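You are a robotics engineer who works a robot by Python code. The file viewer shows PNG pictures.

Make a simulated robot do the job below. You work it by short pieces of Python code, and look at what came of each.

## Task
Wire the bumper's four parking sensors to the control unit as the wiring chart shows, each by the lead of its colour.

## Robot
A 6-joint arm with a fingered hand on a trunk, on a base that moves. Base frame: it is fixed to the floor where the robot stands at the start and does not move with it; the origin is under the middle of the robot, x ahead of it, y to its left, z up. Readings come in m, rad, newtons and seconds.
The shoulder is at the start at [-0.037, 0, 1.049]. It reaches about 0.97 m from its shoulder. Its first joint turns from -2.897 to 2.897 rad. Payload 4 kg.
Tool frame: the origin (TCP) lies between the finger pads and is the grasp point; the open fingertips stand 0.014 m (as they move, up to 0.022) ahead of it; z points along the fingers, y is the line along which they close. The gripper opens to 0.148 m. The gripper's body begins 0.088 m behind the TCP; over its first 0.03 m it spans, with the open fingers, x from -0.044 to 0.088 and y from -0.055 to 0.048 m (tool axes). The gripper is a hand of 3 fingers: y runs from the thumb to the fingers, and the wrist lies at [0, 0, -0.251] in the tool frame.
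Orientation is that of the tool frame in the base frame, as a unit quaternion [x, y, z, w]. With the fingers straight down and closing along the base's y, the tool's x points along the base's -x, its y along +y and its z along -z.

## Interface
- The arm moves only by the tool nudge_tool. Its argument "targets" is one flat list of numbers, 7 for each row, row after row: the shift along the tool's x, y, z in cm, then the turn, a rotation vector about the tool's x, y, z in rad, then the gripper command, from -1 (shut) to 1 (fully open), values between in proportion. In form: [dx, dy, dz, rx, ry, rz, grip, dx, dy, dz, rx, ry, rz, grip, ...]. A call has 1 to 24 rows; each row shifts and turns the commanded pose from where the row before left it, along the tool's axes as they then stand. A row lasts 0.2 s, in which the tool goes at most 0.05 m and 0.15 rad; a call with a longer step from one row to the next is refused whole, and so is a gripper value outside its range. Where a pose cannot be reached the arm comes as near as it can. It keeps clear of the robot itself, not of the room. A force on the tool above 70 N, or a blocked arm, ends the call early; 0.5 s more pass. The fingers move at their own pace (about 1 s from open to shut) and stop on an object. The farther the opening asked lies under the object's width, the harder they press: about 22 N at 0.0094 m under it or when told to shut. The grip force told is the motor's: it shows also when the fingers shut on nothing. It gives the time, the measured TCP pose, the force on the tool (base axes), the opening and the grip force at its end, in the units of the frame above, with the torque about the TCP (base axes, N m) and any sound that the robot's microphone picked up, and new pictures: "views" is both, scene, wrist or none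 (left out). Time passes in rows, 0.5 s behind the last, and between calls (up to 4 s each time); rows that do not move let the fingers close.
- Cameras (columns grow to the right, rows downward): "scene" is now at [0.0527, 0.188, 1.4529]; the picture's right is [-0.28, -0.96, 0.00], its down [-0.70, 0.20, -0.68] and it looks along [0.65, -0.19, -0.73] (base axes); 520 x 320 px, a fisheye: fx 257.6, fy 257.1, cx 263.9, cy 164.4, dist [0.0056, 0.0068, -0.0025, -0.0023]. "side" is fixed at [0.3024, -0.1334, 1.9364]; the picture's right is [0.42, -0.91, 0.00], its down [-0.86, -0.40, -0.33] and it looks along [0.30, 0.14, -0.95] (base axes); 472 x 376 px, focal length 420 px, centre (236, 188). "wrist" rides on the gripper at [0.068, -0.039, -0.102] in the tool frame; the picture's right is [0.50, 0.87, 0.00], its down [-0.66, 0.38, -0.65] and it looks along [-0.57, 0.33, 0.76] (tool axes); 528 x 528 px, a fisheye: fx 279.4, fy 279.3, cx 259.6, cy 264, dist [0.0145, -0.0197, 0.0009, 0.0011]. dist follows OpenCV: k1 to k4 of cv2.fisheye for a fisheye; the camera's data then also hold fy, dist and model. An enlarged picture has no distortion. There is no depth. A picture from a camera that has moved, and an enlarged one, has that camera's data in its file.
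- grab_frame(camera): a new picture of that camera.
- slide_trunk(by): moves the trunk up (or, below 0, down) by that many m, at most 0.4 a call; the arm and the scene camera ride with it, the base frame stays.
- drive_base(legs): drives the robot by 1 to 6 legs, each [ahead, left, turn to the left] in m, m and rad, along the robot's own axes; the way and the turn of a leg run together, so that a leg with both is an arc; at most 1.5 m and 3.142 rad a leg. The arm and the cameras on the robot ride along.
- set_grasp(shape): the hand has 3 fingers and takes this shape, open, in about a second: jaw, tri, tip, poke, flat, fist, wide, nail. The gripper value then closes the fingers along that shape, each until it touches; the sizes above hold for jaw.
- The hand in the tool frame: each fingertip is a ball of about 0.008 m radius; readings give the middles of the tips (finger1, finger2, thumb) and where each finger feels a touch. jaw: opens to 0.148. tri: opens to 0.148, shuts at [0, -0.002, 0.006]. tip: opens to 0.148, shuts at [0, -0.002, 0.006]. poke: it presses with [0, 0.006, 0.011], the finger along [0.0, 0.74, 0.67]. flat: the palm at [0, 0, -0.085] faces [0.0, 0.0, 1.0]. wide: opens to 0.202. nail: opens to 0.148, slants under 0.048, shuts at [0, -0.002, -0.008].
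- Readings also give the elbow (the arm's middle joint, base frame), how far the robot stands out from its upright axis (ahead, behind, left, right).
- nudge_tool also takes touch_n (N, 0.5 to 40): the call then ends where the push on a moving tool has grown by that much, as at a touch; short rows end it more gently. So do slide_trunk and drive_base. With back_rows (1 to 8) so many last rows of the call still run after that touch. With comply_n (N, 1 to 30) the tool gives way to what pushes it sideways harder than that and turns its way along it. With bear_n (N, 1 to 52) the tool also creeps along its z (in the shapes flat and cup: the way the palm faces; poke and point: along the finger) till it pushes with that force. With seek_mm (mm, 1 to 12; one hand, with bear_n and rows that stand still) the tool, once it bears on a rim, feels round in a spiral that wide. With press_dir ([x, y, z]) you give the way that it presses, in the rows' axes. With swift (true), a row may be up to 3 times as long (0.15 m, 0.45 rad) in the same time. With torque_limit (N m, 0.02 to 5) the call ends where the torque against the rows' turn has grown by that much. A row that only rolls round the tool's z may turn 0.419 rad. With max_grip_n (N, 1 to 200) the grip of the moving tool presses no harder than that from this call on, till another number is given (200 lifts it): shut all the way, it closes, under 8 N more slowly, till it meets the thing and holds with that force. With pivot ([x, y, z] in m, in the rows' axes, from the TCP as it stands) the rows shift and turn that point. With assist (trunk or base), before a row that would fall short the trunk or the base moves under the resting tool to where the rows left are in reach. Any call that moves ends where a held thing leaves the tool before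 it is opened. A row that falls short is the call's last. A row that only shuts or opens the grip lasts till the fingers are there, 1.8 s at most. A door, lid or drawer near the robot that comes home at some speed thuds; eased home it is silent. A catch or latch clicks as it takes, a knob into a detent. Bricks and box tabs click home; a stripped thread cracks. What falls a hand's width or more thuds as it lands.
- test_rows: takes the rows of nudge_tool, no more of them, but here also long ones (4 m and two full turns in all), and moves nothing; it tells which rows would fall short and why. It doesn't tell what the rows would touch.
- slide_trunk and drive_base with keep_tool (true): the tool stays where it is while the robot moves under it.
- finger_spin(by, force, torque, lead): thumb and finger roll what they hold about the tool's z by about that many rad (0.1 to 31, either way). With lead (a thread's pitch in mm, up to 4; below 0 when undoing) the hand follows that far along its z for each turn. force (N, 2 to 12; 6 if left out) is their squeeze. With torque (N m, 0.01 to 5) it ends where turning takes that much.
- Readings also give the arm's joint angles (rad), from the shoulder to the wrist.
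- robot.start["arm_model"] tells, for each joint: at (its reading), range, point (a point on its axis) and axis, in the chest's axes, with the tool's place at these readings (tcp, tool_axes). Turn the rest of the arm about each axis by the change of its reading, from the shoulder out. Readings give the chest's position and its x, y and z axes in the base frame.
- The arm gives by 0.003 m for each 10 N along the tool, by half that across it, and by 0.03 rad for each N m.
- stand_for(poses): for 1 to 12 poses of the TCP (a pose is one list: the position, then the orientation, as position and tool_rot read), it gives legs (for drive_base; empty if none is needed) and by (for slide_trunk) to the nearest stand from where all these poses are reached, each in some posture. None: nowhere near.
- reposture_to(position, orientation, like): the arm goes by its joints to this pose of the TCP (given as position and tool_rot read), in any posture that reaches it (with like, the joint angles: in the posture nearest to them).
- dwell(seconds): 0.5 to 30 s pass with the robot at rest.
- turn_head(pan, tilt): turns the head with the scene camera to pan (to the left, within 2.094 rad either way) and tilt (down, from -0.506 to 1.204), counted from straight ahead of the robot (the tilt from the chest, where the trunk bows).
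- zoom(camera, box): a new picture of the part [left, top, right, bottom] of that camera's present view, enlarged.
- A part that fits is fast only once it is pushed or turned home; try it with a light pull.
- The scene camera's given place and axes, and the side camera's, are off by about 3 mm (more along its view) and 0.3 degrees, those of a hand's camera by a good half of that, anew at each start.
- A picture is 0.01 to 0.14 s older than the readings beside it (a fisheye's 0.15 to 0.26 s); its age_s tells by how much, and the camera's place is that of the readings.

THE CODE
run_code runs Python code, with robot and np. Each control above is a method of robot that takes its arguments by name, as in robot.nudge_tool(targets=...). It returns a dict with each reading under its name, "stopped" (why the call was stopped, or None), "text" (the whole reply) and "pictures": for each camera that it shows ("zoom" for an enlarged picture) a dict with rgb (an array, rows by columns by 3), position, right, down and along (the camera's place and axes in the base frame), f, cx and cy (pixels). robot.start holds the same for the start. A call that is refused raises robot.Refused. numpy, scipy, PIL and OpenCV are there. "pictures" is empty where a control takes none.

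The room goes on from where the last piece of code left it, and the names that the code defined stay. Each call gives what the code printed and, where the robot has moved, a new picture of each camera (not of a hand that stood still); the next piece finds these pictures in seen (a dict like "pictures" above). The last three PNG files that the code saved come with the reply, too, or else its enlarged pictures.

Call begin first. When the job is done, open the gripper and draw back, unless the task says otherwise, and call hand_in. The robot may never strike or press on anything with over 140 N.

Request:
begin()

```text
The code runs in /workdir/runs/start0.
t: 0.0
position: [0.3367, 0.2012, 1.1048]
tool_rot: [-0.001, 1.0, 0.0, 0.0]
wrist_force: [0.0, 0.1, 0.5]
wrist_torque: [-0.01, -0.01, 0.0]
width: 0.1478
grasp_force: 0.1
shape: jaw
fingertips: [[0.0709, 0.0417, 0.0063], [-0.0712, 0.04, 0.0055], [-0.0007, -0.0821, 0.006]]
joint angles: [-0.572, -0.037, 0.0, 1.737, -0.101, 1.292, -0.977]
elbow: [0.0499, 0.0127, 1.413]
trunk travel left (down, up): [-0.2, 0.117]
robot x, y, heading: [0.0035, 0.0015, -0.002]
stands out: [0.419, 0.309, 0.353, 0.26]
chest position: [-0.0671, 0.0006, 1.0531]
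chest axes: [[0.9839, 0.0, -0.1789], [0.0, 1.0, 0.0], [0.1789, 0.0, 0.9839]]
head pan, tilt: [-0.279, 0.822]
at 0 s; pictures: scene, wrist, side
```

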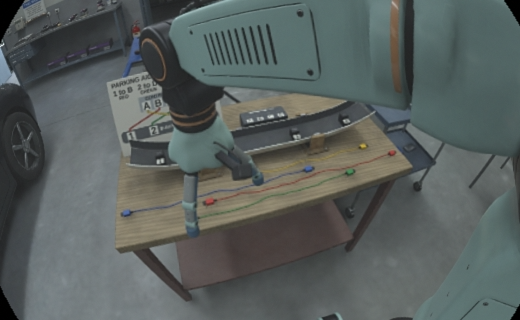

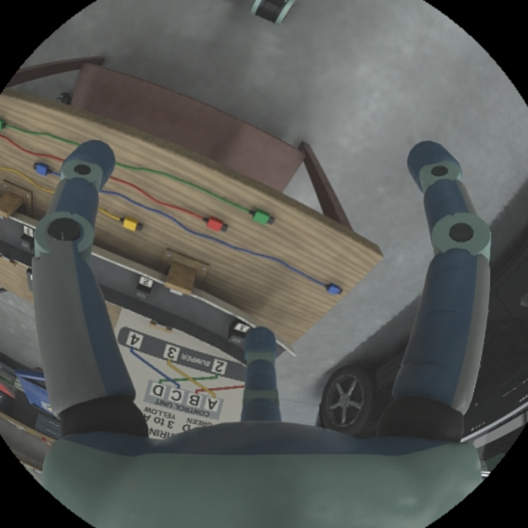

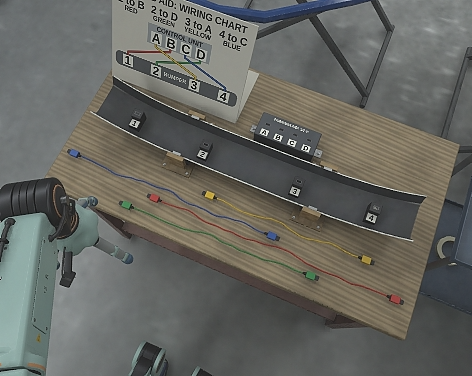

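```python
import json
print(robot.start.keys())
print(robot.start['arm_model'])
from PIL import Image
def save(p,name):
    Image.fromarray(np.asarray(p['rgb']).astype(np.uint8)).save(name)
r=robot.zoom(camera='side',box=[100,0,270,130]); save(r['pictures']['zoom'],'a.png'); print(r['text']); print({k:v for k,v in r['pictures']['zoom'].items() if k!='rgb'}, r['pictures']['zoom']['rgb'].shape)
r=robot.zoom(camera='side',box=[240,100,340,180]); save(r['pictures']['zoom'],'b.png')
r=robot.zoom(camera='side',box=[110,90,230,180]); save(r['pictures']['zoom'],'c.png')
```

```text
dict_keys(['stopped', 'text', 't', 'position', 'tool_rot', 'wrist_force', 'wrist_torque', 'width', 'grasp_force', 'shape', 'fingertips', 'joint angles', 'elbow', 'trunk travel left (down, up)', 'robot x, y, heading', 'stands out', 'chest position', 'chest axes', 'head pan, tilt', 'pictures', 'arm_model'])
{'at': [-0.57299, -0.03595, 0.0, 1.73608, -0.10123, 1.29085, -0.97721], 'range': [[-2.86234, 2.86234], [-1.46608, 2.05949], [0.0, 0.0], [0.03491, 2.56563], [-2.86234, 2.86234], [-2.00713, 2.00713], [-3.00197, 3.00197]], 'point': [[0.03, 0.0, -0.1675], [0.03, 0.0, 0.0], [0.0266, -0.0022, 0.1122], [0.0506, 0.0133, 0.3755], [0.1469, 0.0754, 0.399], [0.3427, 0.2018, 0.3686], [0.3553, 0.2018, 0.2998]], 'axis': [[0.0, 0.0, -1.0], [-0.5421, 0.8403, 0.0], [0.0, 0.0, 0.0], [-0.5421, 0.8403, 0.0], [0.8333, 0.5376, -0.129], [-0.5503, 0.8289, -0.1002], [0.1792, 0.0, -0.9838]], 'slides': [False, False, False, False, False, False, False], 'tcp': [0.3876, 0.2018, 0.122], 'tool_axes': [[-0.9838, 0.0, -0.1792], [0.0, 1.0, 0.0], [0.1792, 0.0, -0.9838]]}
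2.78 times; it has an f, cx and cy of its own
{'position': array([ 0.3024, -0.1334,  1.9364]), 'right': array([ 0.4229, -0.9062,  0.    ]), 'down': array([-0.8568, -0.3998, -0.3256]), 'along': array([ 0.2951,  0.1377, -0.9455]), 'f': 1166.9, 'cx': 377.6, 'cy': 522.0, 'age_s': 0.038} (376, 472, 3)
at 0 s; pictures: a.png, b.png, c.png
```

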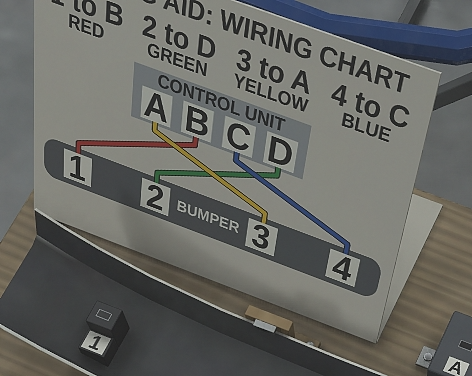

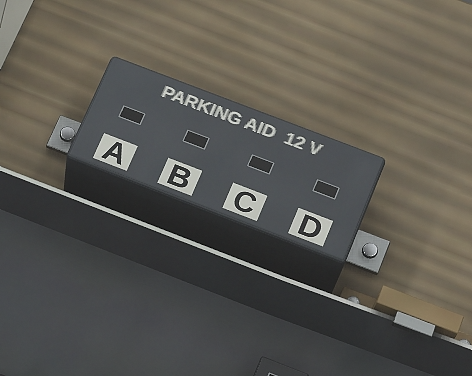

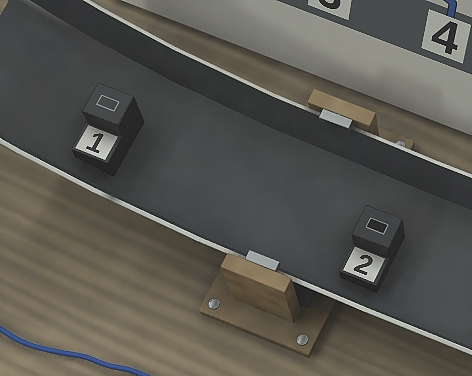

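```python
def Z(cam,box,name):
    r=robot.zoom(camera=cam,box=box); p=r['pictures']['zoom']; save(p,name); return p
z1=Z('side',[270,165,420,260],'a.png')
z2=Z('side',[110,175,190,235],'b.png')
z3=Z('side',[340,240,420,315],'c.png')
```

```text
at 0 s; pictures: a.png, b.png, c.png
```

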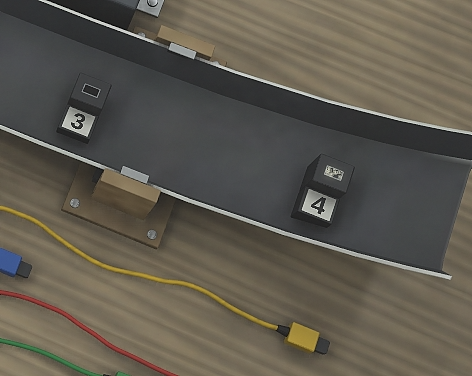

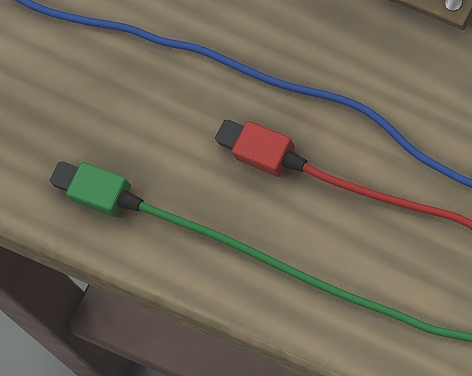

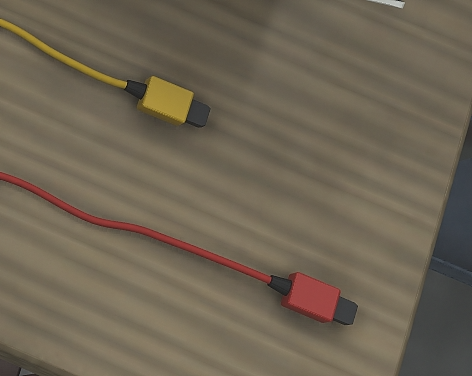

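```python
z1=Z('side',[355,190,395,225],'a.png')
z2=Z('side',[278,170,318,205],'b.png')
z3=Z('side',[117,102,157,137],'c.png')
```

```text
at 0 s; pictures: a.png, b.png, c.png
```

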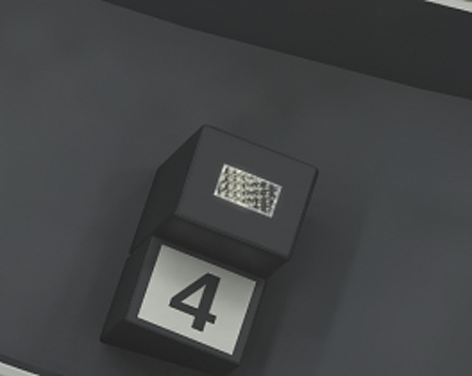

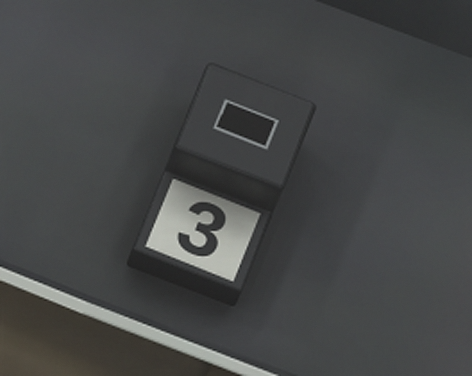

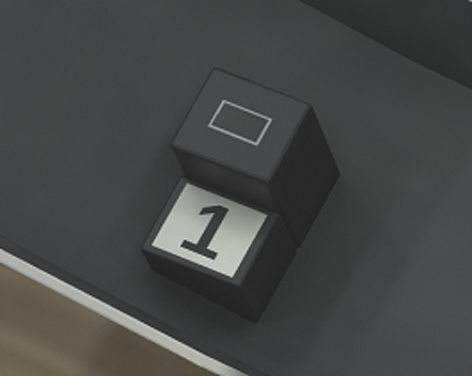

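```python
import cv2
from scipy.spatial.transform import Rotation as Rot
from scipy.optimize import least_squares
np.set_printoptions(precision=4,suppress=True,linewidth=150)
print({c:{k:v for k,v in p.items() if k!='rgb'} for c,p in robot.start['pictures'].items()})
def camR(p): 
    M=np.array([p['right'],p['down'],p['along']],float).T
    U,_,Vt=np.linalg.svd(M); return U@Vt
def ray(p,u,v):
    fx=p['f']; fy=p.get('fy',fx)
    x=(u-p['cx'])/fx; y=(v-p['cy'])/fy
    if 'dist' in p and p['dist'] is not None:
        k=p['dist']; td=np.hypot(x,y); t=td
        for _ in range(20): t=td/(1+k[0]*t**2+k[1]*t**4+k[2]*t**6+k[3]*t**8)
        d=np.array([x/td*np.sin(t),y/td*np.sin(t),np.cos(t)])
    else: d=np.array([x,y,1.]); d/=np.linalg.norm(d)
    return np.array(p['position'],float), camR(p)@d
def proj(p,X):
    d=camR(p).T@(np.array(X,float)-np.array(p['position']))
    fx=p['f']; fy=p.get('fy',fx)
    if 'dist' in p and p['dist'] is not None:
        k=p['dist']; rr=np.hypot(d[0],d[1]); t=np.arctan2(rr,d[2]); td=t*(1+k[0]*t**2+k[1]*t**4+k[2]*t**6+k[3]*t**8)
        return np.array([p['cx']+fx*td*d[0]/rr,p['cy']+fy*td*d[1]/rr])
    return np.array([p['cx']+fx*d[0]/d[2],p['cy']+fy*d[1]/d[2]])
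def tri(rays):
    A=np.zeros((3,3));b=np.zeros(3)
    for o,d in rays:
        M=np.eye(3)-np.outer(d,d);A+=M;b+=M@o
    X=np.linalg.solve(A,b)
    return X,[float(np.linalg.norm(np.cross(X-o,d))) for o,d in rays]
def onz(p,u,v,z):
    o,d=ray(p,u,v); return o+d*(z-o[2])/d[2]
S=robot.start['pictures']
for n,a,b in [('blueL',(74,153),(126,213)),('redL',(154,198),(209,202)),('blueR',(272,236),(307,169)),('greenR',(311,276),(350,172)),('yelR',(366,260),(363,146)),('redR',(395,299),(392,153))]:
    print(n,tri([ray(S['side'],*a),ray(S['scene'],*b)]))
z1=Z('scene',[230,95,310,150],'a.png')
z2=Z('scene',[310,95,410,185],'b.png')
z3=Z('scene',[105,140,225,230],'c.png')
```

```text
{'scene': {'position': array([0.0527, 0.188 , 1.4529]), 'right': array([-0.2761, -0.9611,  0.    ]), 'down': array([-0.7035,  0.2021, -0.6813]), 'along': array([ 0.6548, -0.1881, -0.732 ]), 'f': 257.6, 'cx': 263.9, 'cy': 164.4, 'fy': 257.1, 'dist': array([ 0.0056,  0.0068, -0.0025, -0.0023]), 'model': 'fisheye', 'age_s': 0.231}, 'wrist': {'position': array([0.2696, 0.1618, 1.2073]), 'right': array([-0.4991,  0.8665,  0.0001]), 'down': array([0.6551, 0.3772, 0.6546]), 'along': array([ 0.5673,  0.3268, -0.756 ]), 'f': 279.4, 'cx': 259.6, 'cy': 264.0, 'fy': 279.3, 'dist': array([ 0.0145, -0.0197,  0.0009,  0.0011]), 'model': 'fisheye', 'age_s': 0.164}, 'side': {'position': array([ 0.3024, -0.1334,  1.9364]), 'right': array([ 0.4229, -0.9062,  0.    ]), 'down': array([-0.8568, -0.3998, -0.3256]), 'along': array([ 0.2951,  0.1377, -0.9455]), 'f': 420.3, 'cx': 236.0, 'cy': 188.0, 'age_s': 0.038}}
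blueL (array([0.5543, 0.5104, 0.7987]), [0.0006117890792734501, 0.0006117890792733066])
redL (array([0.5311, 0.2293, 0.7997]), [0.0010463007151904932, 0.0010463007151902766])
blueR (array([ 0.5726, -0.116 ,  0.8021]), [0.0010647217604207134, 0.0010647217604206765])
greenR (array([ 0.5148, -0.2541,  0.8065]), [0.0008913229240163186, 0.0008913229240165376])
yelR (array([ 0.6158, -0.3712,  0.8104]), [0.0006200602723784489, 0.0006200602723787353])
redR (array([ 0.5514, -0.4743,  0.8079]), [0.0015867666045776261, 0.0015867666045775932])
at 0 s; pictures: a.png, b.png, c.png
```

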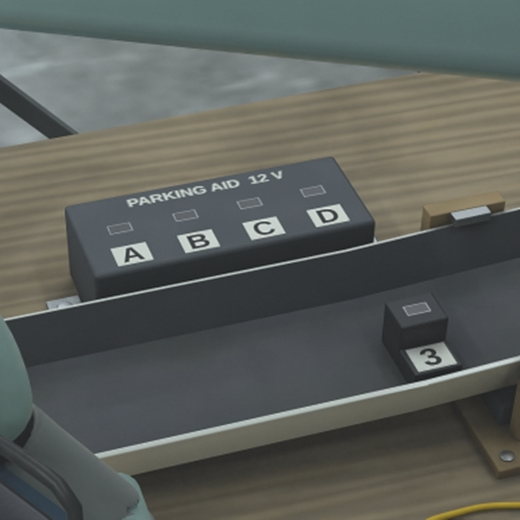

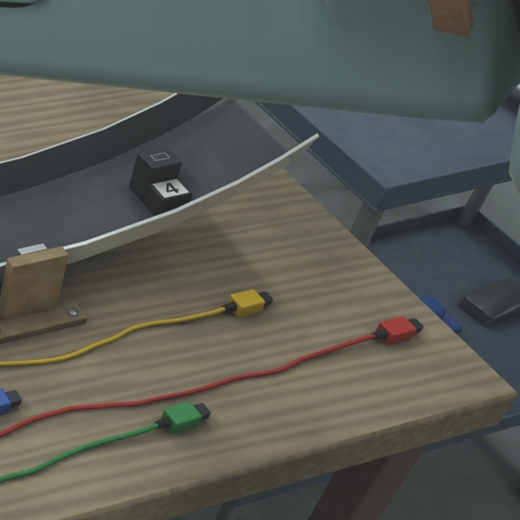

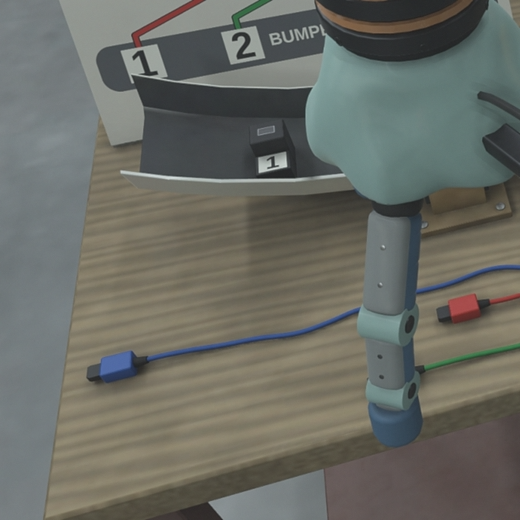

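```python
sc1,sc2,sc3=z1,z2,z3
def Zq(cam,box):
    return robot.zoom(camera=cam,box=box)['pictures']['zoom']
sb=Zq('side',[240,100,340,180]); s12=Zq('side',[110,90,230,180]); s34=Zq('side',[270,165,420,260])
sock={}
for n,pa,a,pb,b in [('A',sc1,(119,229),sb,(131,116)),('B',sc1,(185,216),sb,(196,140)),('C',sc1,(249,203),sb,(260,165)),('D',sc1,(313,191),sb,(326,189)),('3',sc1,(416,310),s34,(91,91)),('4',sc2,(160,157),s34,(333,172)),('1',sc3,(265,131),s12,(108,103))]:
    X,e=tri([ray(pa,*a),ray(pb,*b)]); sock[n]=X; print(n,X,e)
print('2',onz(s12,377,227,sock['3'][2]))
pz=Zq('side',[110,175,190,235]); 
for uv in [(83,162),(126,177),(113,211),(69,197),(56,161),(71,165),(50,182),(64,189)]:
    print(onz(pz,*uv,0.808))
for uv in [(0,188),(472,0)]: pass
for n,uv in dict(c1=(51,159),c2=(406,340),c3=(459,145)).items(): print(n,onz(S['side'],*uv,0.795))
save(pz,'a.png')
```

```text
A [0.8545 0.023  0.8501] [0.0008559695164378692, 0.0008559695164380583]
B [ 0.8562 -0.0196  0.8501] [0.000913200829425448, 0.0009132008294251966]
C [ 0.8566 -0.0614  0.8512] [0.000766689924505531, 0.0007666899245056492]
D [ 0.8587 -0.1039  0.8507] [0.0011120811534541526, 0.0011120811534541728]
3 [ 0.7304 -0.1249  0.8504] [0.0009678862604686038, 0.0009678862604687512]
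4 [ 0.7365 -0.3349  0.8808] [0.0017137948778179937, 0.0017137948778178796]
1 [0.7178 0.3688 0.8761] [0.0007725542882662581, 0.0007725542882661188]
2 [0.7222 0.1568 0.8504]
[0.4876 0.3002 0.808 ]
[0.4898 0.2779 0.808 ]
[0.4725 0.2752 0.808 ]
[0.4697 0.2975 0.808 ]
[0.4826 0.3121 0.808 ]
[0.4839 0.3046 0.808 ]
[0.4723 0.3094 0.808 ]
[0.4721 0.3016 0.808 ]
c1 [0.5102 0.5642 0.795 ]
c2 [ 0.4701 -0.5343  0.795 ]
c3 [ 1.0621 -0.5115  0.795 ]
at 0 s; pictures: a.png
```

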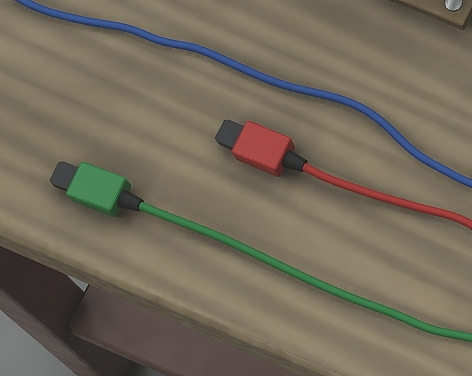

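```python
for sh in ['jaw','tip','nail']:
    r=robot.set_grasp(shape=sh)
    for g in [0,-0.4,-0.6,-0.75,-1]:
        r=robot.nudge_tool(targets=[0,0,0,0,0,0,g]*3)
        print(sh,g,r['width'],r['grasp_force'],r['fingertips'])
r=robot.nudge_tool(targets=[0,0,0,0,0,0,-0.6]*3)
print(r['text'])
```

```text
jaw 0 0.0735 0.1 [[0.0391, 0.022, 0.0065], [-0.0386, 0.022, 0.0062], [-0.0004, -0.0456, 0.0057]]
jaw -0.4 0.0439 0.1 [[0.0252, 0.0151, 0.0062], [-0.0246, 0.0144, 0.0074], [-0.0003, -0.0302, 0.007]]
jaw -0.6 0.03 0.1 [[0.0191, 0.0105, 0.006], [-0.0188, 0.011, 0.0054], [0.0001, -0.0218, 0.0055]]
jaw -0.75 0.0176 0.1 [[0.0141, 0.0078, 0.006], [-0.016, 0.0079, 0.0062], [0.0003, -0.0172, 0.0067]]
jaw -1 0.0 22.4 [[0.0044, 0.0045, 0.0065], [-0.0059, 0.0039, 0.0063], [0.0005, -0.005, 0.0063]]
tip 0 0.0737 0.0 [[0.0378, 0.0219, 0.0052], [-0.0388, 0.0219, 0.0057], [0.0009, -0.0456, 0.0059]]
tip -0.4 0.0444 0.1 [[0.0254, 0.0152, 0.0069], [-0.0245, 0.0149, 0.0055], [0.0007, -0.0302, 0.0063]]
tip -0.6 0.029 0.1 [[0.0197, 0.0111, 0.006], [-0.0193, 0.0115, 0.0064], [0.0002, -0.0218, 0.0063]]
tip -0.75 0.0186 0.1 [[0.015, 0.0076, 0.0058], [-0.0147, 0.0082, 0.0053], [-0.0003, -0.0168, 0.0064]]
tip -1 0.0 22.0 [[0.0046, 0.0044, 0.0061], [-0.0049, 0.0045, 0.0055], [0.0003, -0.005, 0.0058]]
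nail 0 0.0735 0.1 [[0.0379, 0.0221, 0.0058], [-0.0381, 0.0219, 0.0057], [-0.0001, -0.046, 0.0057]]
nail -0.4 0.0465 0.1 [[0.0256, 0.0152, -0.0085], [-0.0259, 0.0152, -0.0081], [-0.0003, -0.0309, -0.0077]]
nail -0.6 0.0296 0.1 [[0.0201, 0.0121, -0.0078], [-0.0197, 0.0116, -0.008], [0.0006, -0.0226, -0.0081]]
nail -0.75 0.0176 0.1 [[0.0133, 0.0079, -0.0091], [-0.014, 0.0077, -0.0075], [0.0002, -0.0178, -0.0086]]
nail -1 0.0001 21.6 [[0.0058, 0.0042, -0.0084], [-0.0066, 0.0046, -0.0078], [-0.0009, -0.0054, -0.0088]]
t: 28.6
position: [0.3367, 0.2013, 1.1048]
tool_rot: [-0.001, 1.0, 0.0, 0.0]
wrist_force: [-0.1, 0.1, 0.1]
mean force: [-0.05, 0.06, -0.03]
wrist_torque: [0.01, 0.01, -0.03]
width: 0.029
grasp_force: 0.0
shape: nail
fingertips: [[0.0198, 0.0113, -0.0078], [-0.0188, 0.0106, -0.0078], [-0.0005, -0.0226, -0.0083]]
joint angles: [-0.572, -0.037, 0.0, 1.737, -0.101, 1.292, -0.977]
elbow: [0.0499, 0.0127, 1.413]
joints allow a turn about the tool's z of: [3.84, -1.92]
trunk travel left (down, up): [-0.2, 0.117]
robot x, y, heading: [0.0035, 0.0015, -0.002]
stands out: [0.406, 0.309, 0.353, 0.26]
chest position: [-0.0671, 0.0006, 1.0531]
chest axes: [[0.9839, 0.0, -0.1789], [0.0, 1.0, 0.0], [0.1789, 0.0, 0.9839]]
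head pan, tilt: [-0.279, 0.822]
at 29 s; pictures: scene, wrist, side
```

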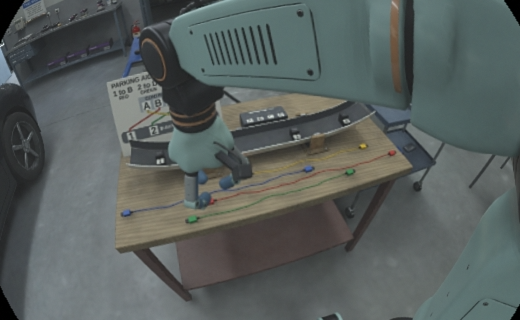

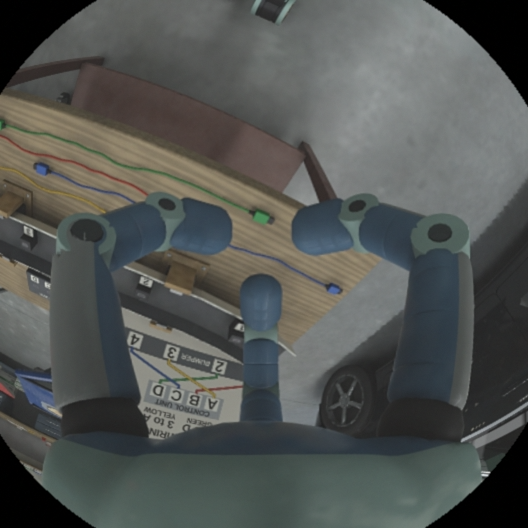

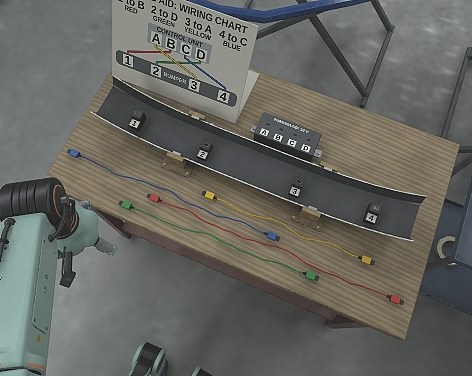

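```python
import time; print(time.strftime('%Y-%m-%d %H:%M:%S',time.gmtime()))
ims=[]
for sh in ['nail','jaw','tip']:
    r=robot.set_grasp(shape=sh)
    r=robot.nudge_tool(targets=[0,0,0,0,0,0,-0.65]*3,views='wrist')
    a=r['pictures']['wrist']['rgb']
    b=Zq('scene',[160,130,270,230])['rgb']
    print(a.shape,b.shape)
    ims.append(np.hstack([a[:520],b]))
    Image.fromarray(ims[-1]).save(sh+'.png')
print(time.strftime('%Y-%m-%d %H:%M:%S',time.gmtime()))
```

```text
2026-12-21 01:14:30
(528, 528, 3) (520, 520, 3)
(528, 528, 3) (520, 520, 3)
(528, 528, 3) (520, 520, 3)
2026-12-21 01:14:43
at 41 s; pictures: scene, wrist, side, nail.png, jaw.png, tip.png
```

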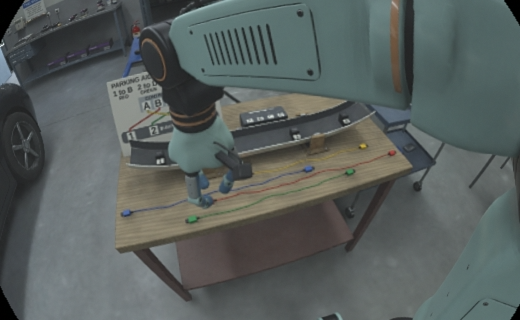

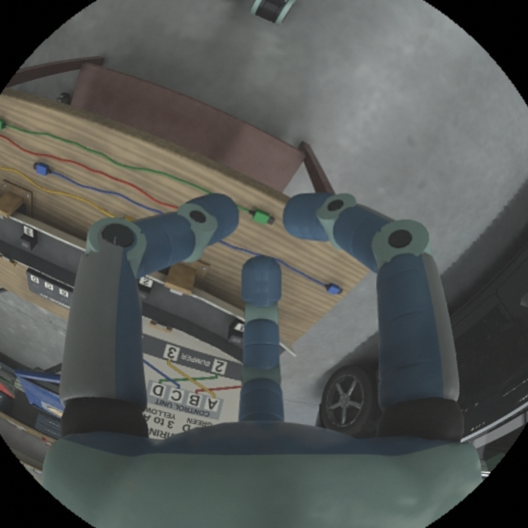

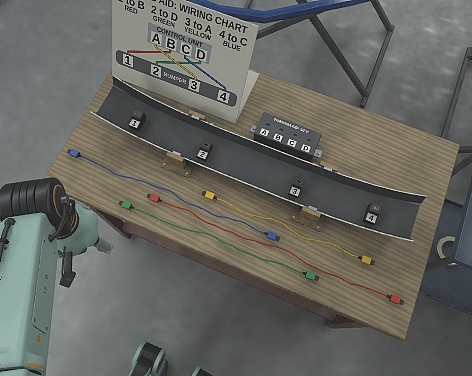

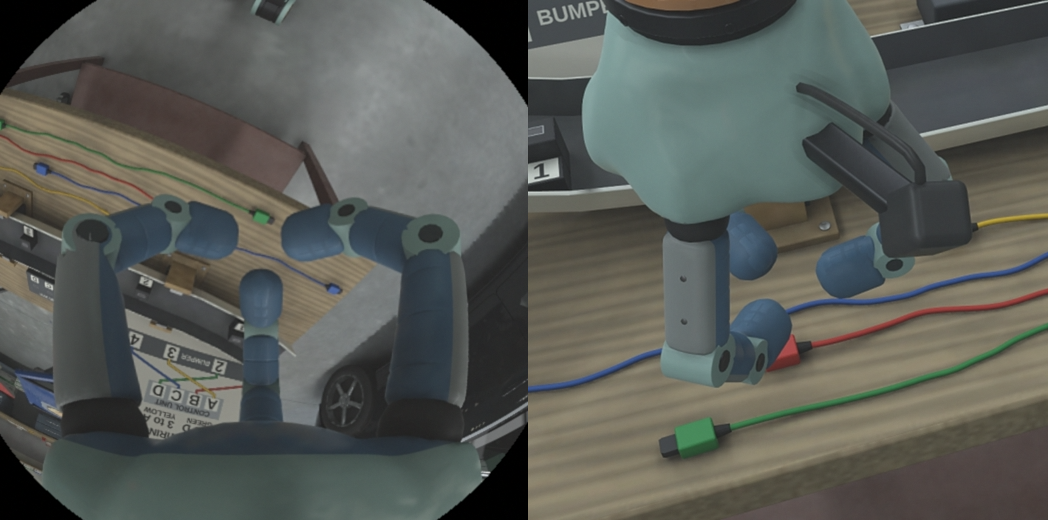

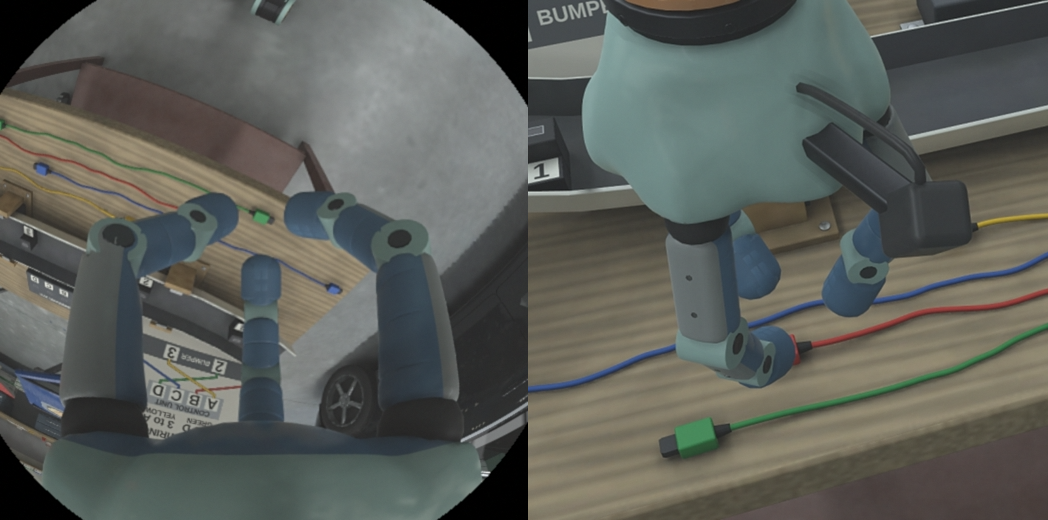

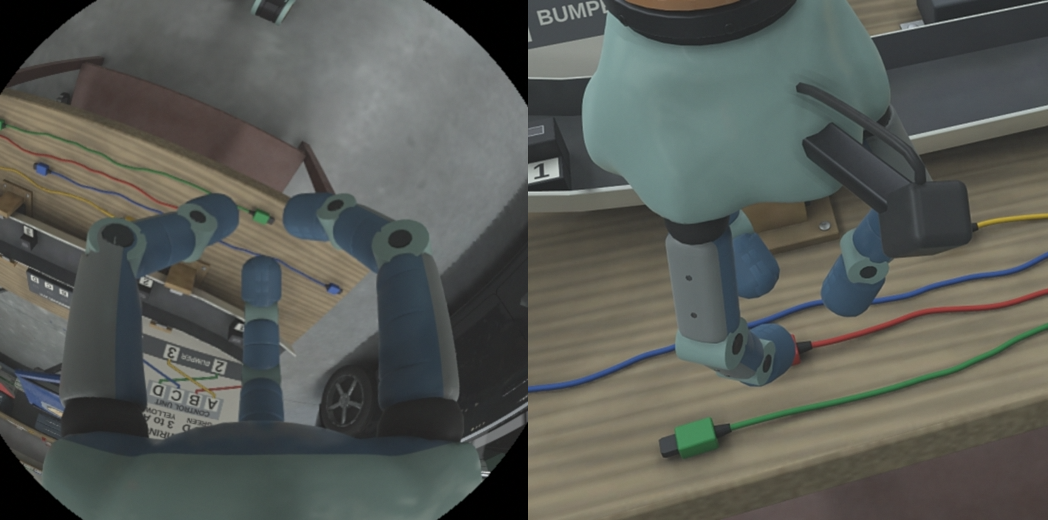

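```python
cw=dict(position=[0.068,-0.039,-0.102],right=[0.5,0.866,0],down=[-0.655,0.378,-0.654],along=[-0.567,0.327,0.756],f=279.4,fy=279.3,cx=259.6,cy=264.0,dist=[0.0145,-0.0197,0.0009,0.0011])
def onplane(p,u,v,n,c):
    o,d=ray(p,u,v); n=np.array(n,float); return o+d*(c-n@o)/(n@d)
for n,uv in dict(pip=(117,236),dip=(198,216),npip=(90,233),ndip=(172,207)).items():
    print(n,onplane(cw,*uv,[1,0,0],0.0105))
for n,uv in dict(base=(103,425),tip=(220,212),tipend=(238,210),pipout=(88,235)).items():
    print(n,onplane(cw,*uv,[1,0,0],0.0))
print(r['fingertips'],[proj(cw,t) for t in r['fingertips']])
z=Z('wrist',[60,150,330,330],'a.png')
```

```text
pip [ 0.0105 -0.0538 -0.0405]
dip [ 0.0105 -0.0324 -0.0132]
npip [ 0.0105 -0.0614 -0.0439]
ndip [ 0.0105 -0.0427 -0.0148]
base [ 0.     -0.0398 -0.089 ]
tip [ 0.     -0.0218  0.0143]
tipend [ 0.     -0.0127  0.024 ]
pipout [ 0.     -0.0656 -0.0346]
[[0.0174, 0.0097, 0.006], [-0.018, 0.0109, 0.0059], [0.0, -0.021, 0.006]] [array([296.5023, 222.2516]), array([260.0515, 272.7291]), array([219.4119, 221.7843])]
at 41 s; pictures: a.png
```

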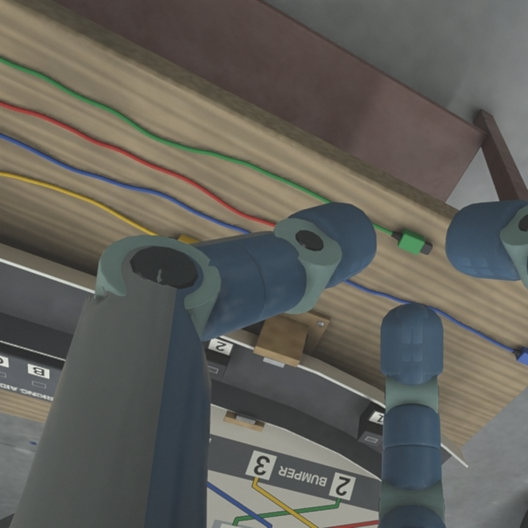

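```python
st={'r':r,'g':-0.65}
def upd(r): st['r']=r; return r
def pose(r=None):
    r=r or st['r']; return np.array(r['position'],float),Rot.from_quat(r['tool_rot']).as_matrix()
def mkrows(way,g,p0=None,R0=None,step=0.035,astep=0.11):
    if p0 is None: p0,R0=pose()
    rows=[]
    for p1,R1 in way:
        p1=np.array(p1,float); rv=Rot.from_matrix(R0.T@R1).as_rotvec()
        n=max(1,int(np.ceil(max(np.linalg.norm(p1-p0)/step,np.linalg.norm(rv)/astep))))
        Rc=R0
        for i in range(n):
            rows.append(list(Rc.T@(p1-p0)/n*100)+list(rv/n)+[g]); Rc=Rc@Rot.from_rotvec(rv/n).as_matrix()
        p0,R0=p1,R1
    return rows
def flat(rows): return [float(x) for q in rows for x in q]
def brief(r):
    print('t',r['t'],'p',r['position'],'F',r['wrist_force'],'T',r['wrist_torque'],'w',r['width'],'gf',r['grasp_force'],'stop',r['stopped'],{k:v for k,v in r.items() if 'touch' in k or 'sound' in k or 'feel' in k})
def go(p1,R1=None,g=None,step=0.035,astep=0.11,quiet=False,**kw):
    if g is None: g=st['g']
    st['g']=g
    if R1 is None: R1=pose()[1]
    rows=mkrows([(p1,R1)],g,step=step,astep=astep)
    for i in range(0,len(rows),24):
        r=upd(robot.nudge_tool(targets=flat(rows[i:i+24]),**kw))
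        if r['stopped']: break
    p,R=pose()
    if not quiet: brief(r); print('   err mm',(p-np.array(p1))*1000,'deg',np.degrees(Rot.from_matrix(R@R1.T).magnitude()).round(2))
    return r
def test(way):
    rows=mkrows(way,st['g'],step=0.5,astep=1.0)
    return robot.test_rows(targets=flat(rows))['text']
def grip(g,n=3,**kw):
    st['g']=g; r=upd(robot.nudge_tool(targets=[0,0,0,0,0,0,g]*n,**kw)); return r
def unit(v): v=np.array(v,float); return v/np.linalg.norm(v)
def Rtool(n,u,th):
    # n: nose direction, u: plug's top-face normal, th: angle (deg)
    n=unit(n); u=unit(np.array(u,float)-n*(n@np.array(u,float))); th=np.radians(th)
    z=n*np.sin(th)-u*np.cos(th); y=-(n*np.cos(th)+u*np.sin(th)); return np.array([np.cross(y,z),y,z]).T
def P7(p,R): return [float(x) for x in list(p)+list(Rot.from_matrix(R).as_quat())]
RL=Rtool([0,1,0],[0,0,1],52); RR=Rtool([0,-1,0],[0,0,1],52); RI=Rtool([0,0,-1],[-1,0,0],52)
tests={'greenL':P7([0.48,0.29,0.815],RL),'greenR':P7([0.515,-0.25,0.815],RR),'A':P7([0.85,0.02,0.87],RI),'1':P7([0.715,0.37,0.9],RI),'4':P7([0.73,-0.33,0.9],RI),'2':P7([0.715,0.157,0.87],RI),'blueL':P7([0.554,0.51,0.815],RL),'redR':P7([0.55,-0.47,0.815],RR)}
for k,v in tests.items():
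    print(k,robot.stand_for(poses=[v])['text'])
print(robot.stand_for(poses=list(tests.values()))['text'])
```

```text
greenL legs: []
by: 0.0
greenR legs: []
by: 0.0
A legs: [[0.15, 0.0, 0.0]]
by: 0.0
1 legs: [[0.15, 0.075, 0.0]]
by: 0.0
4 legs: [[0.15, 0.0, 0.0]]
by: 0.0
2 legs: [[0.075, 0.0, 0.0]]
by: 0.0
blueL legs: [[0.075, 0.075, 0.0]]
by: 0.0
redR legs: [[0.075, -0.075, 0.0]]
by: 0.0
legs: [[0.15, 0.0, 0.0]]
by: 0.0
at 41 s; pictures: scene, wrist, side
```

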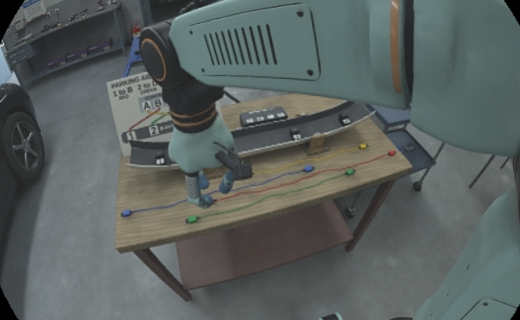

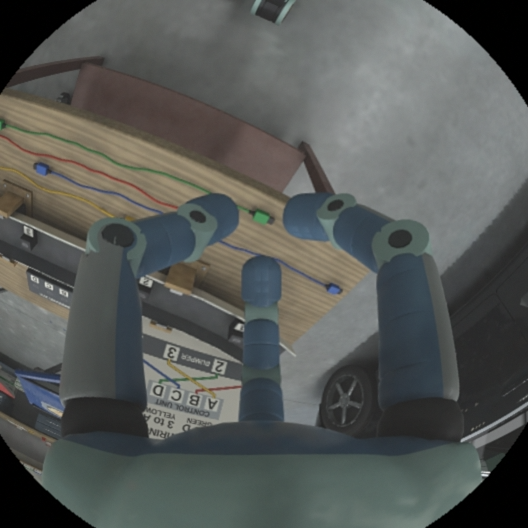

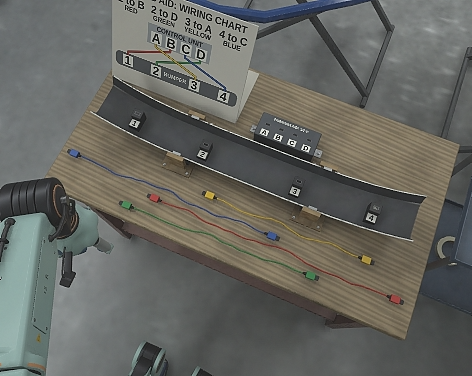

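```python
AM=robot.start['arm_model']
def fk(q,r=None):
    r=r or st['r']
    R=np.eye(3); t=np.zeros(3); pts=[]
    for i in range(7):
        a=np.array(AM['axis'][i]); p=np.array(AM['point'][i]); pts.append(R@p+t)
        if np.linalg.norm(a)<0.5: continue
        Ri=Rot.from_rotvec(unit(a)*(q[i]-AM['at'][i])).as_matrix()
        t=R@(p-Ri@p)+t; R=R@Ri
    C=np.array(r['chest axes']).T; c=np.array(r['chest position'])
    return C@(R@np.array(AM['tcp'])+t)+c, C@R@np.array(AM['tool_axes']).T, [C@p+c for p in pts]
def ik(p,R,q0,r=None):
    idx=[0,1,3,4,5,6]
    def f(x):
        q=np.zeros(7);q[idx]=x; a,B,_=fk(q,r); return np.r_[a-p,0.3*Rot.from_matrix(B@R.T).as_rotvec()]
    s=least_squares(f,np.array(q0)[idx]); q=np.zeros(7); q[idx]=s.x; return q,np.linalg.norm(s.fun)
print(fk(st['r']['joint angles'])[:2])
r=upd(robot.turn_head(pan=0,tilt=1.2)); save(r['pictures']['scene'],'a.png'); ps=r['pictures']['scene']
z=Z('side',[100,200,400,376],'b.png')
print('wheel',onz(S['side'],155,345,0.1), 'leg',onz(S['side'],325,323,0.0))
```

```text
(array([0.3357, 0.2017, 1.1039]), array([[-1.    ,  0.0013, -0.0007],
       [ 0.0013,  1.    , -0.0006],
       [ 0.0007, -0.0006, -1.    ]]))
wheel [0.1192 0.1471 0.1   ] leg [ 0.5042 -0.4701  0.    ]
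at 42 s; pictures: scene, wrist, side, a.png, b.png
```

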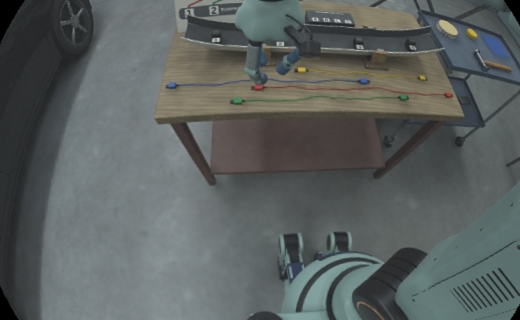

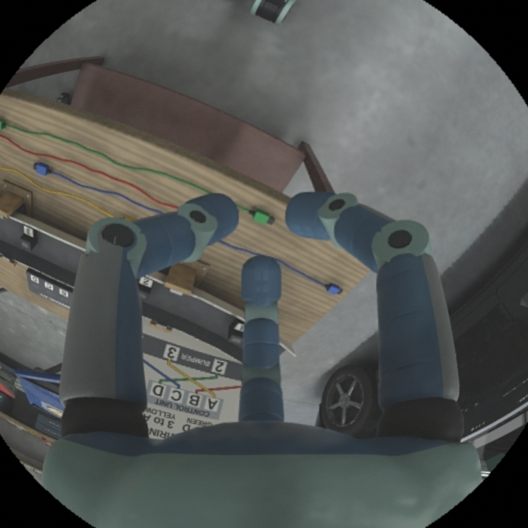

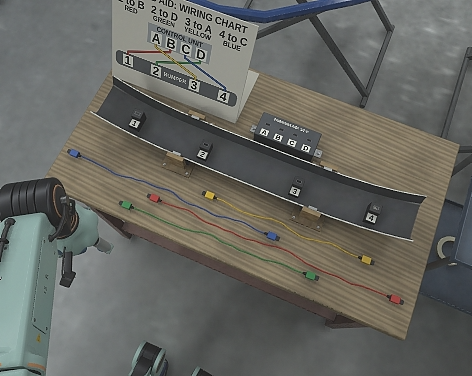

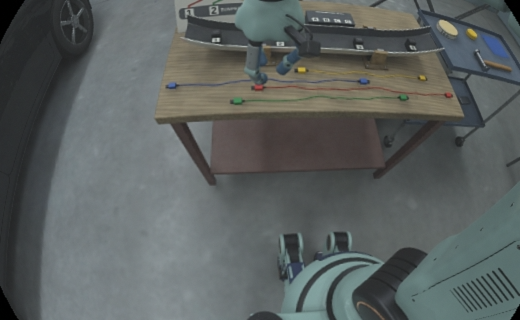

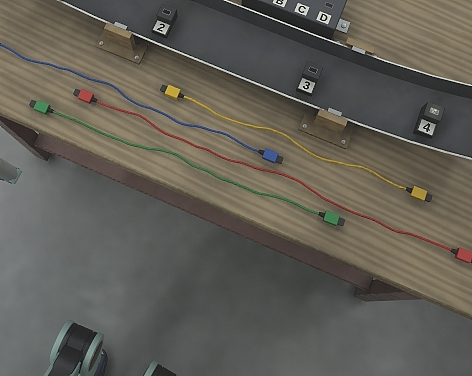

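```python
r=upd(robot.drive_base(legs=[[0.17,0,0]])); print(r['text'])
for k,v in tests.items():
    q0=np.array(r['joint angles']); R=Rot.from_quat(v[3:]).as_matrix(); p0,R0=pose()
    rv=Rot.from_matrix(R0.T@R).as_rotvec()
    for s in np.linspace(0,1,12):
        q0,e=ik(p0+(np.array(v[:3])-p0)*s,R0@Rot.from_rotvec(rv*s).as_matrix(),q0)
    print(k,q0,round(e,4),fk(q0)[2][3])
```

```text
t: 43.8
position: [0.5102, 0.2005, 1.1035]
tool_rot: [0.0, 1.0, 0.0, 0.0]
wrist_force: [-0.3, -0.2, -0.2]
wrist_torque: [-0.01, 0.0, 0.0]
width: 0.0258
grasp_force: 0.1
shape: tip
fingertips: [[0.0177, 0.012, 0.0053], [-0.018, 0.0109, 0.0059], [0.0, -0.021, 0.006]]
joint angles: [-0.572, -0.037, 0.0, 1.737, -0.101, 1.292, -0.977]
elbow: [0.2213, 0.0116, 1.4172]
trunk travel left (down, up): [-0.2, 0.117]
robot x, y, heading: [0.1696, 0.0001, 0.0]
stands out: [0.395, 0.308, 0.335, 0.26]
chest position: [0.1063, 0.0008, 1.0537]
chest axes: [[0.9838, -0.0017, -0.1792], [0.0017, 1.0, 0.0], [0.1792, -0.0003, 0.9838]]
head pan, tilt: [0.0, 1.199]
greenL [-0.2561  0.5373  0.      2.2993  1.7181  0.8371  0.1554] 0.0 [0.4035 0.0571 1.3067]
greenR [ 0.1347  0.5546  0.      2.2137 -1.5457  0.8727 -0.2487] 0.0 [ 0.4129 -0.0305  1.301 ]
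A [-0.0368  0.6016  0.      1.5828 -0.2278  0.117   0.2493] 0.0 [0.4264 0.0092 1.2872]
1 [-0.7359  0.603   0.      1.5631 -1.1243  0.5882  1.5889] 0.0 [0.3651 0.1639 1.2981]
4 [ 0.6609  0.5673  0.      1.6174  1.1525  0.5266 -1.5747] 0.0 [ 0.3696 -0.1428  1.3059]
2 [-0.3622  0.412   0.      2.0021 -1.8647  0.279   2.1212] 0.0 [0.3646 0.0658 1.3399]
blueL [-0.634   0.7569  0.      1.7217  1.6829  0.6112  0.6497] 0.0 [0.4059 0.1689 1.2493]
redR [ 0.5731  0.7128  0.      1.8199 -1.7049  0.6522 -0.5655] 0.0 [ 0.408  -0.1481  1.2613]
at 44 s; pictures: scene, wrist, side
```

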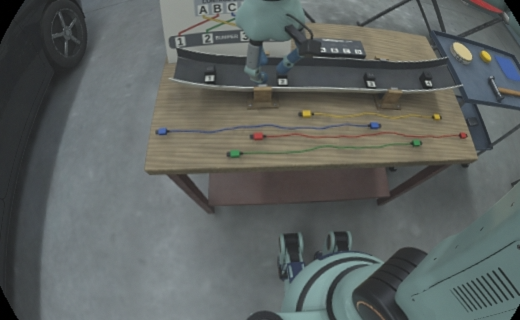

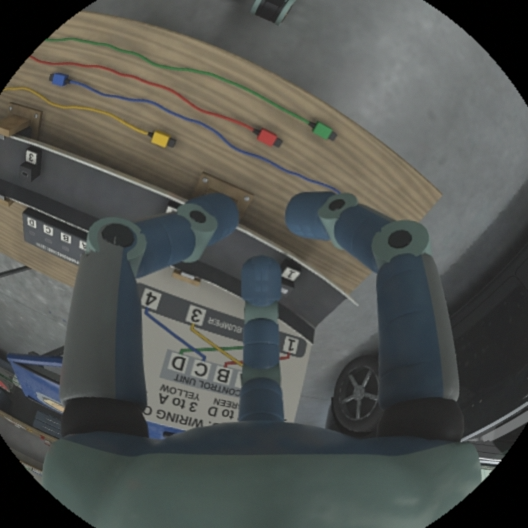

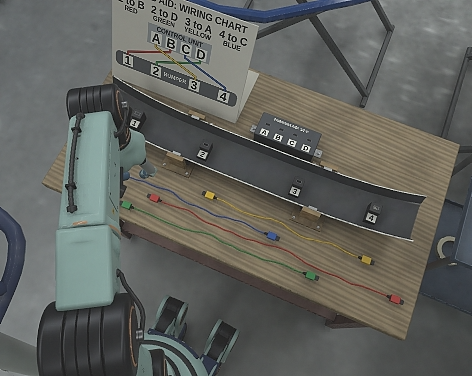

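```python
go([0.52,0.1,1.15])
r=upd(robot.slide_trunk(by=-0.12)); print(r['text'])
def chk(tests):
  for k,v in tests.items():
    q0=np.array(st['r']['joint angles']); R=Rot.from_quat(v[3:]).as_matrix(); p0,R0=pose()
    rv=Rot.from_matrix(R0.T@R).as_rotvec()
    for s in np.linspace(0,1,12):
        q0,e=ik(p0+(np.array(v[:3])-p0)*s,R0@Rot.from_rotvec(rv*s).as_matrix(),q0)
    print(k,q0,round(e,4),fk(q0)[2][3])
chk(tests)
```

```text
t 45.0 p [0.5208, 0.1003, 1.1503] F [-0.1, 0.5, -0.1] T [-0.01, 0.01, 0.02] w 0.0258 gf 0.1 stop None {}
   err mm [0.8 0.3 0.3] deg 0.23
t: 47.0
position: [0.5202, 0.1013, 1.0315]
tool_rot: [0.001, 1.0, 0.0, 0.001]
wrist_force: [-0.1, -0.6, 0.5]
wrist_torque: [-0.02, 0.02, -0.02]
width: 0.0258
grasp_force: 0.1
shape: tip
fingertips: [[0.0177, 0.012, 0.0053], [-0.018, 0.0109, 0.0059], [0.0, -0.021, 0.006]]
joint angles: [-0.34, -0.206, 0.0, 1.733, -0.077, 1.401, -1.225]
elbow: [0.1924, -0.0128, 1.3032]
trunk travel left (down, up): [-0.08, 0.237]
robot x, y, heading: [0.1709, 0.0024, 0.0]
stands out: [0.405, 0.317, 0.335, 0.26]
chest position: [0.1138, 0.0005, 0.9359]
chest axes: [[0.9747, -0.0016, -0.2235], [0.0017, 1.0, 0.0], [0.2235, -0.0003, 0.9747]]
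head pan, tilt: [0.0, 1.199]
greenL [-0.2822  0.1441  0.      2.3416  1.4483  0.81    0.5753] 0.0 [0.3102 0.0256 1.2654]
greenR [ 0.1467  0.1817  0.      2.2565 -1.3191  0.9009 -0.6161] 0.0 [ 0.3251 -0.0152  1.2582]
A [-0.0401  0.3652  0.      1.5408 -0.088   0.3484  0.1066] 0.0 [0.383  0.0069 1.219 ]
1 [-0.7872  0.4046  0.      1.4841 -0.9094  0.7695  1.3077] 0.0 [0.3423 0.1293 1.2213]
4 [ 0.7089  0.3598  0.      1.5415  0.8955  0.7055 -1.2573] 0.0 [ 0.342  -0.1088  1.2293]
2 [-0.396   0.1352  0.      1.9524 -0.9942  0.3639  1.2192] 0.0 [0.3041 0.0342 1.2676]
blueL [-0.6746  0.4773  0.      1.7618  1.3839  0.57    1.0197] 0.0 [0.3703 0.1286 1.2004]
redR [ 0.6115  0.4193  0.      1.8608 -1.4191  0.6089 -0.9321] 0.0 [ 0.3652 -0.1073  1.2132]
at 47 s; pictures: scene, wrist, side
```

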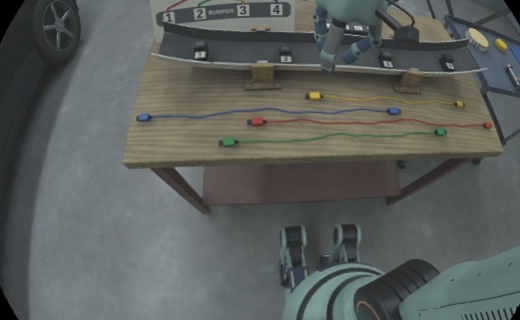

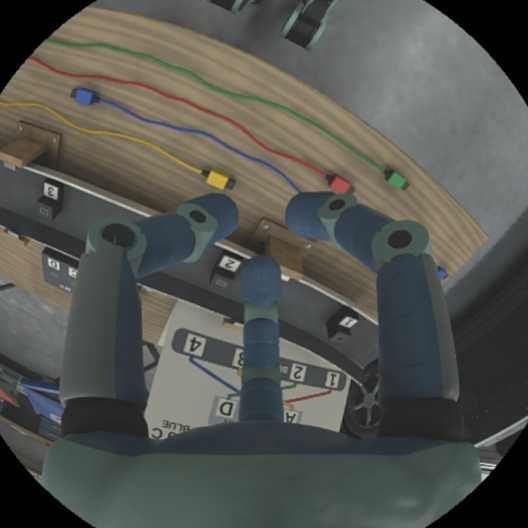

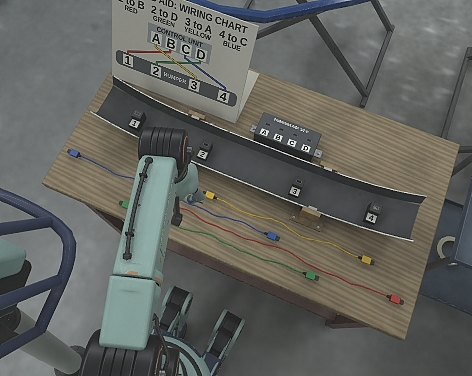

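```python
r=upd(robot.turn_head(pan=-0.3,tilt=0.85))
sock['2']=np.array([0.7222,0.1568,0.8504])
def wz(X,half=60,name=None,cam='wrist'):
    # zoom of a camera round world point X
    p=robot.grab_frame(camera=cam)['pictures'][cam]
    u,v=proj(p,X); H,W=p['rgb'].shape[:2]
    hx=half*W/min(W,H) if cam=='side' else half; hy=half
    u=min(max(u,hx),W-hx); v=min(max(v,hy),H-hy)
    rr=robot.zoom(camera=cam,box=[int(u-hx),int(v-hy),int(u+hx),int(v+hy)]); z=dict(rr['pictures']['zoom'])
    z['tp'],z['tR']=pose(); z['cam']=cam
    if name: save(z,name)
    return z
go([0.68,-0.1,1.0],RI,g=0.0)
go([0.71,-0.125,0.915],RI)
V={}
V['3a']=wz(sock['3'],50,'a.png')
print({k:v for k,v in V['3a'].items() if k!='rgb'})
print(robot.grab_frame(camera='wrist')['text'])
```

```text
t 51.8 p [0.6789, -0.1007, 1.0011] F [0.7, 0.4, 0.1] T [0.0, 0.0, 0.03] w 0.0733 gf 0.1 stop None {}
   err mm [-1.1 -0.7  1.1] deg 0.24
t 52.9 p [0.71, -0.1231, 0.913] F [0.4, 0.2, -0.1] T [-0.01, -0.02, 0.02] w 0.0733 gf 0.1 stop None {}
   err mm [ 0.   1.9 -2. ] deg 0.53
{'position': array([ 0.6147, -0.0579,  0.9693]), 'right': array([0.6779, 0.5047, 0.5345]), 'down': array([-0.1007, -0.6564,  0.7476]), 'along': array([ 0.7282, -0.5607, -0.3941]), 'f': 1255.6, 'cx': 420.1, 'cy': 713.9, 'age_s': 0.172, 'tp': array([ 0.71  , -0.1231,  0.913 ]), 'tR': array([[-0.0089,  0.7863,  0.6177],
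       [ 1.    ,  0.0071,  0.0054],
       [-0.0001,  0.6177, -0.7864]]), 'cam': 'wrist'}
taken
at 53 s; pictures: scene, wrist, side, a.png
```

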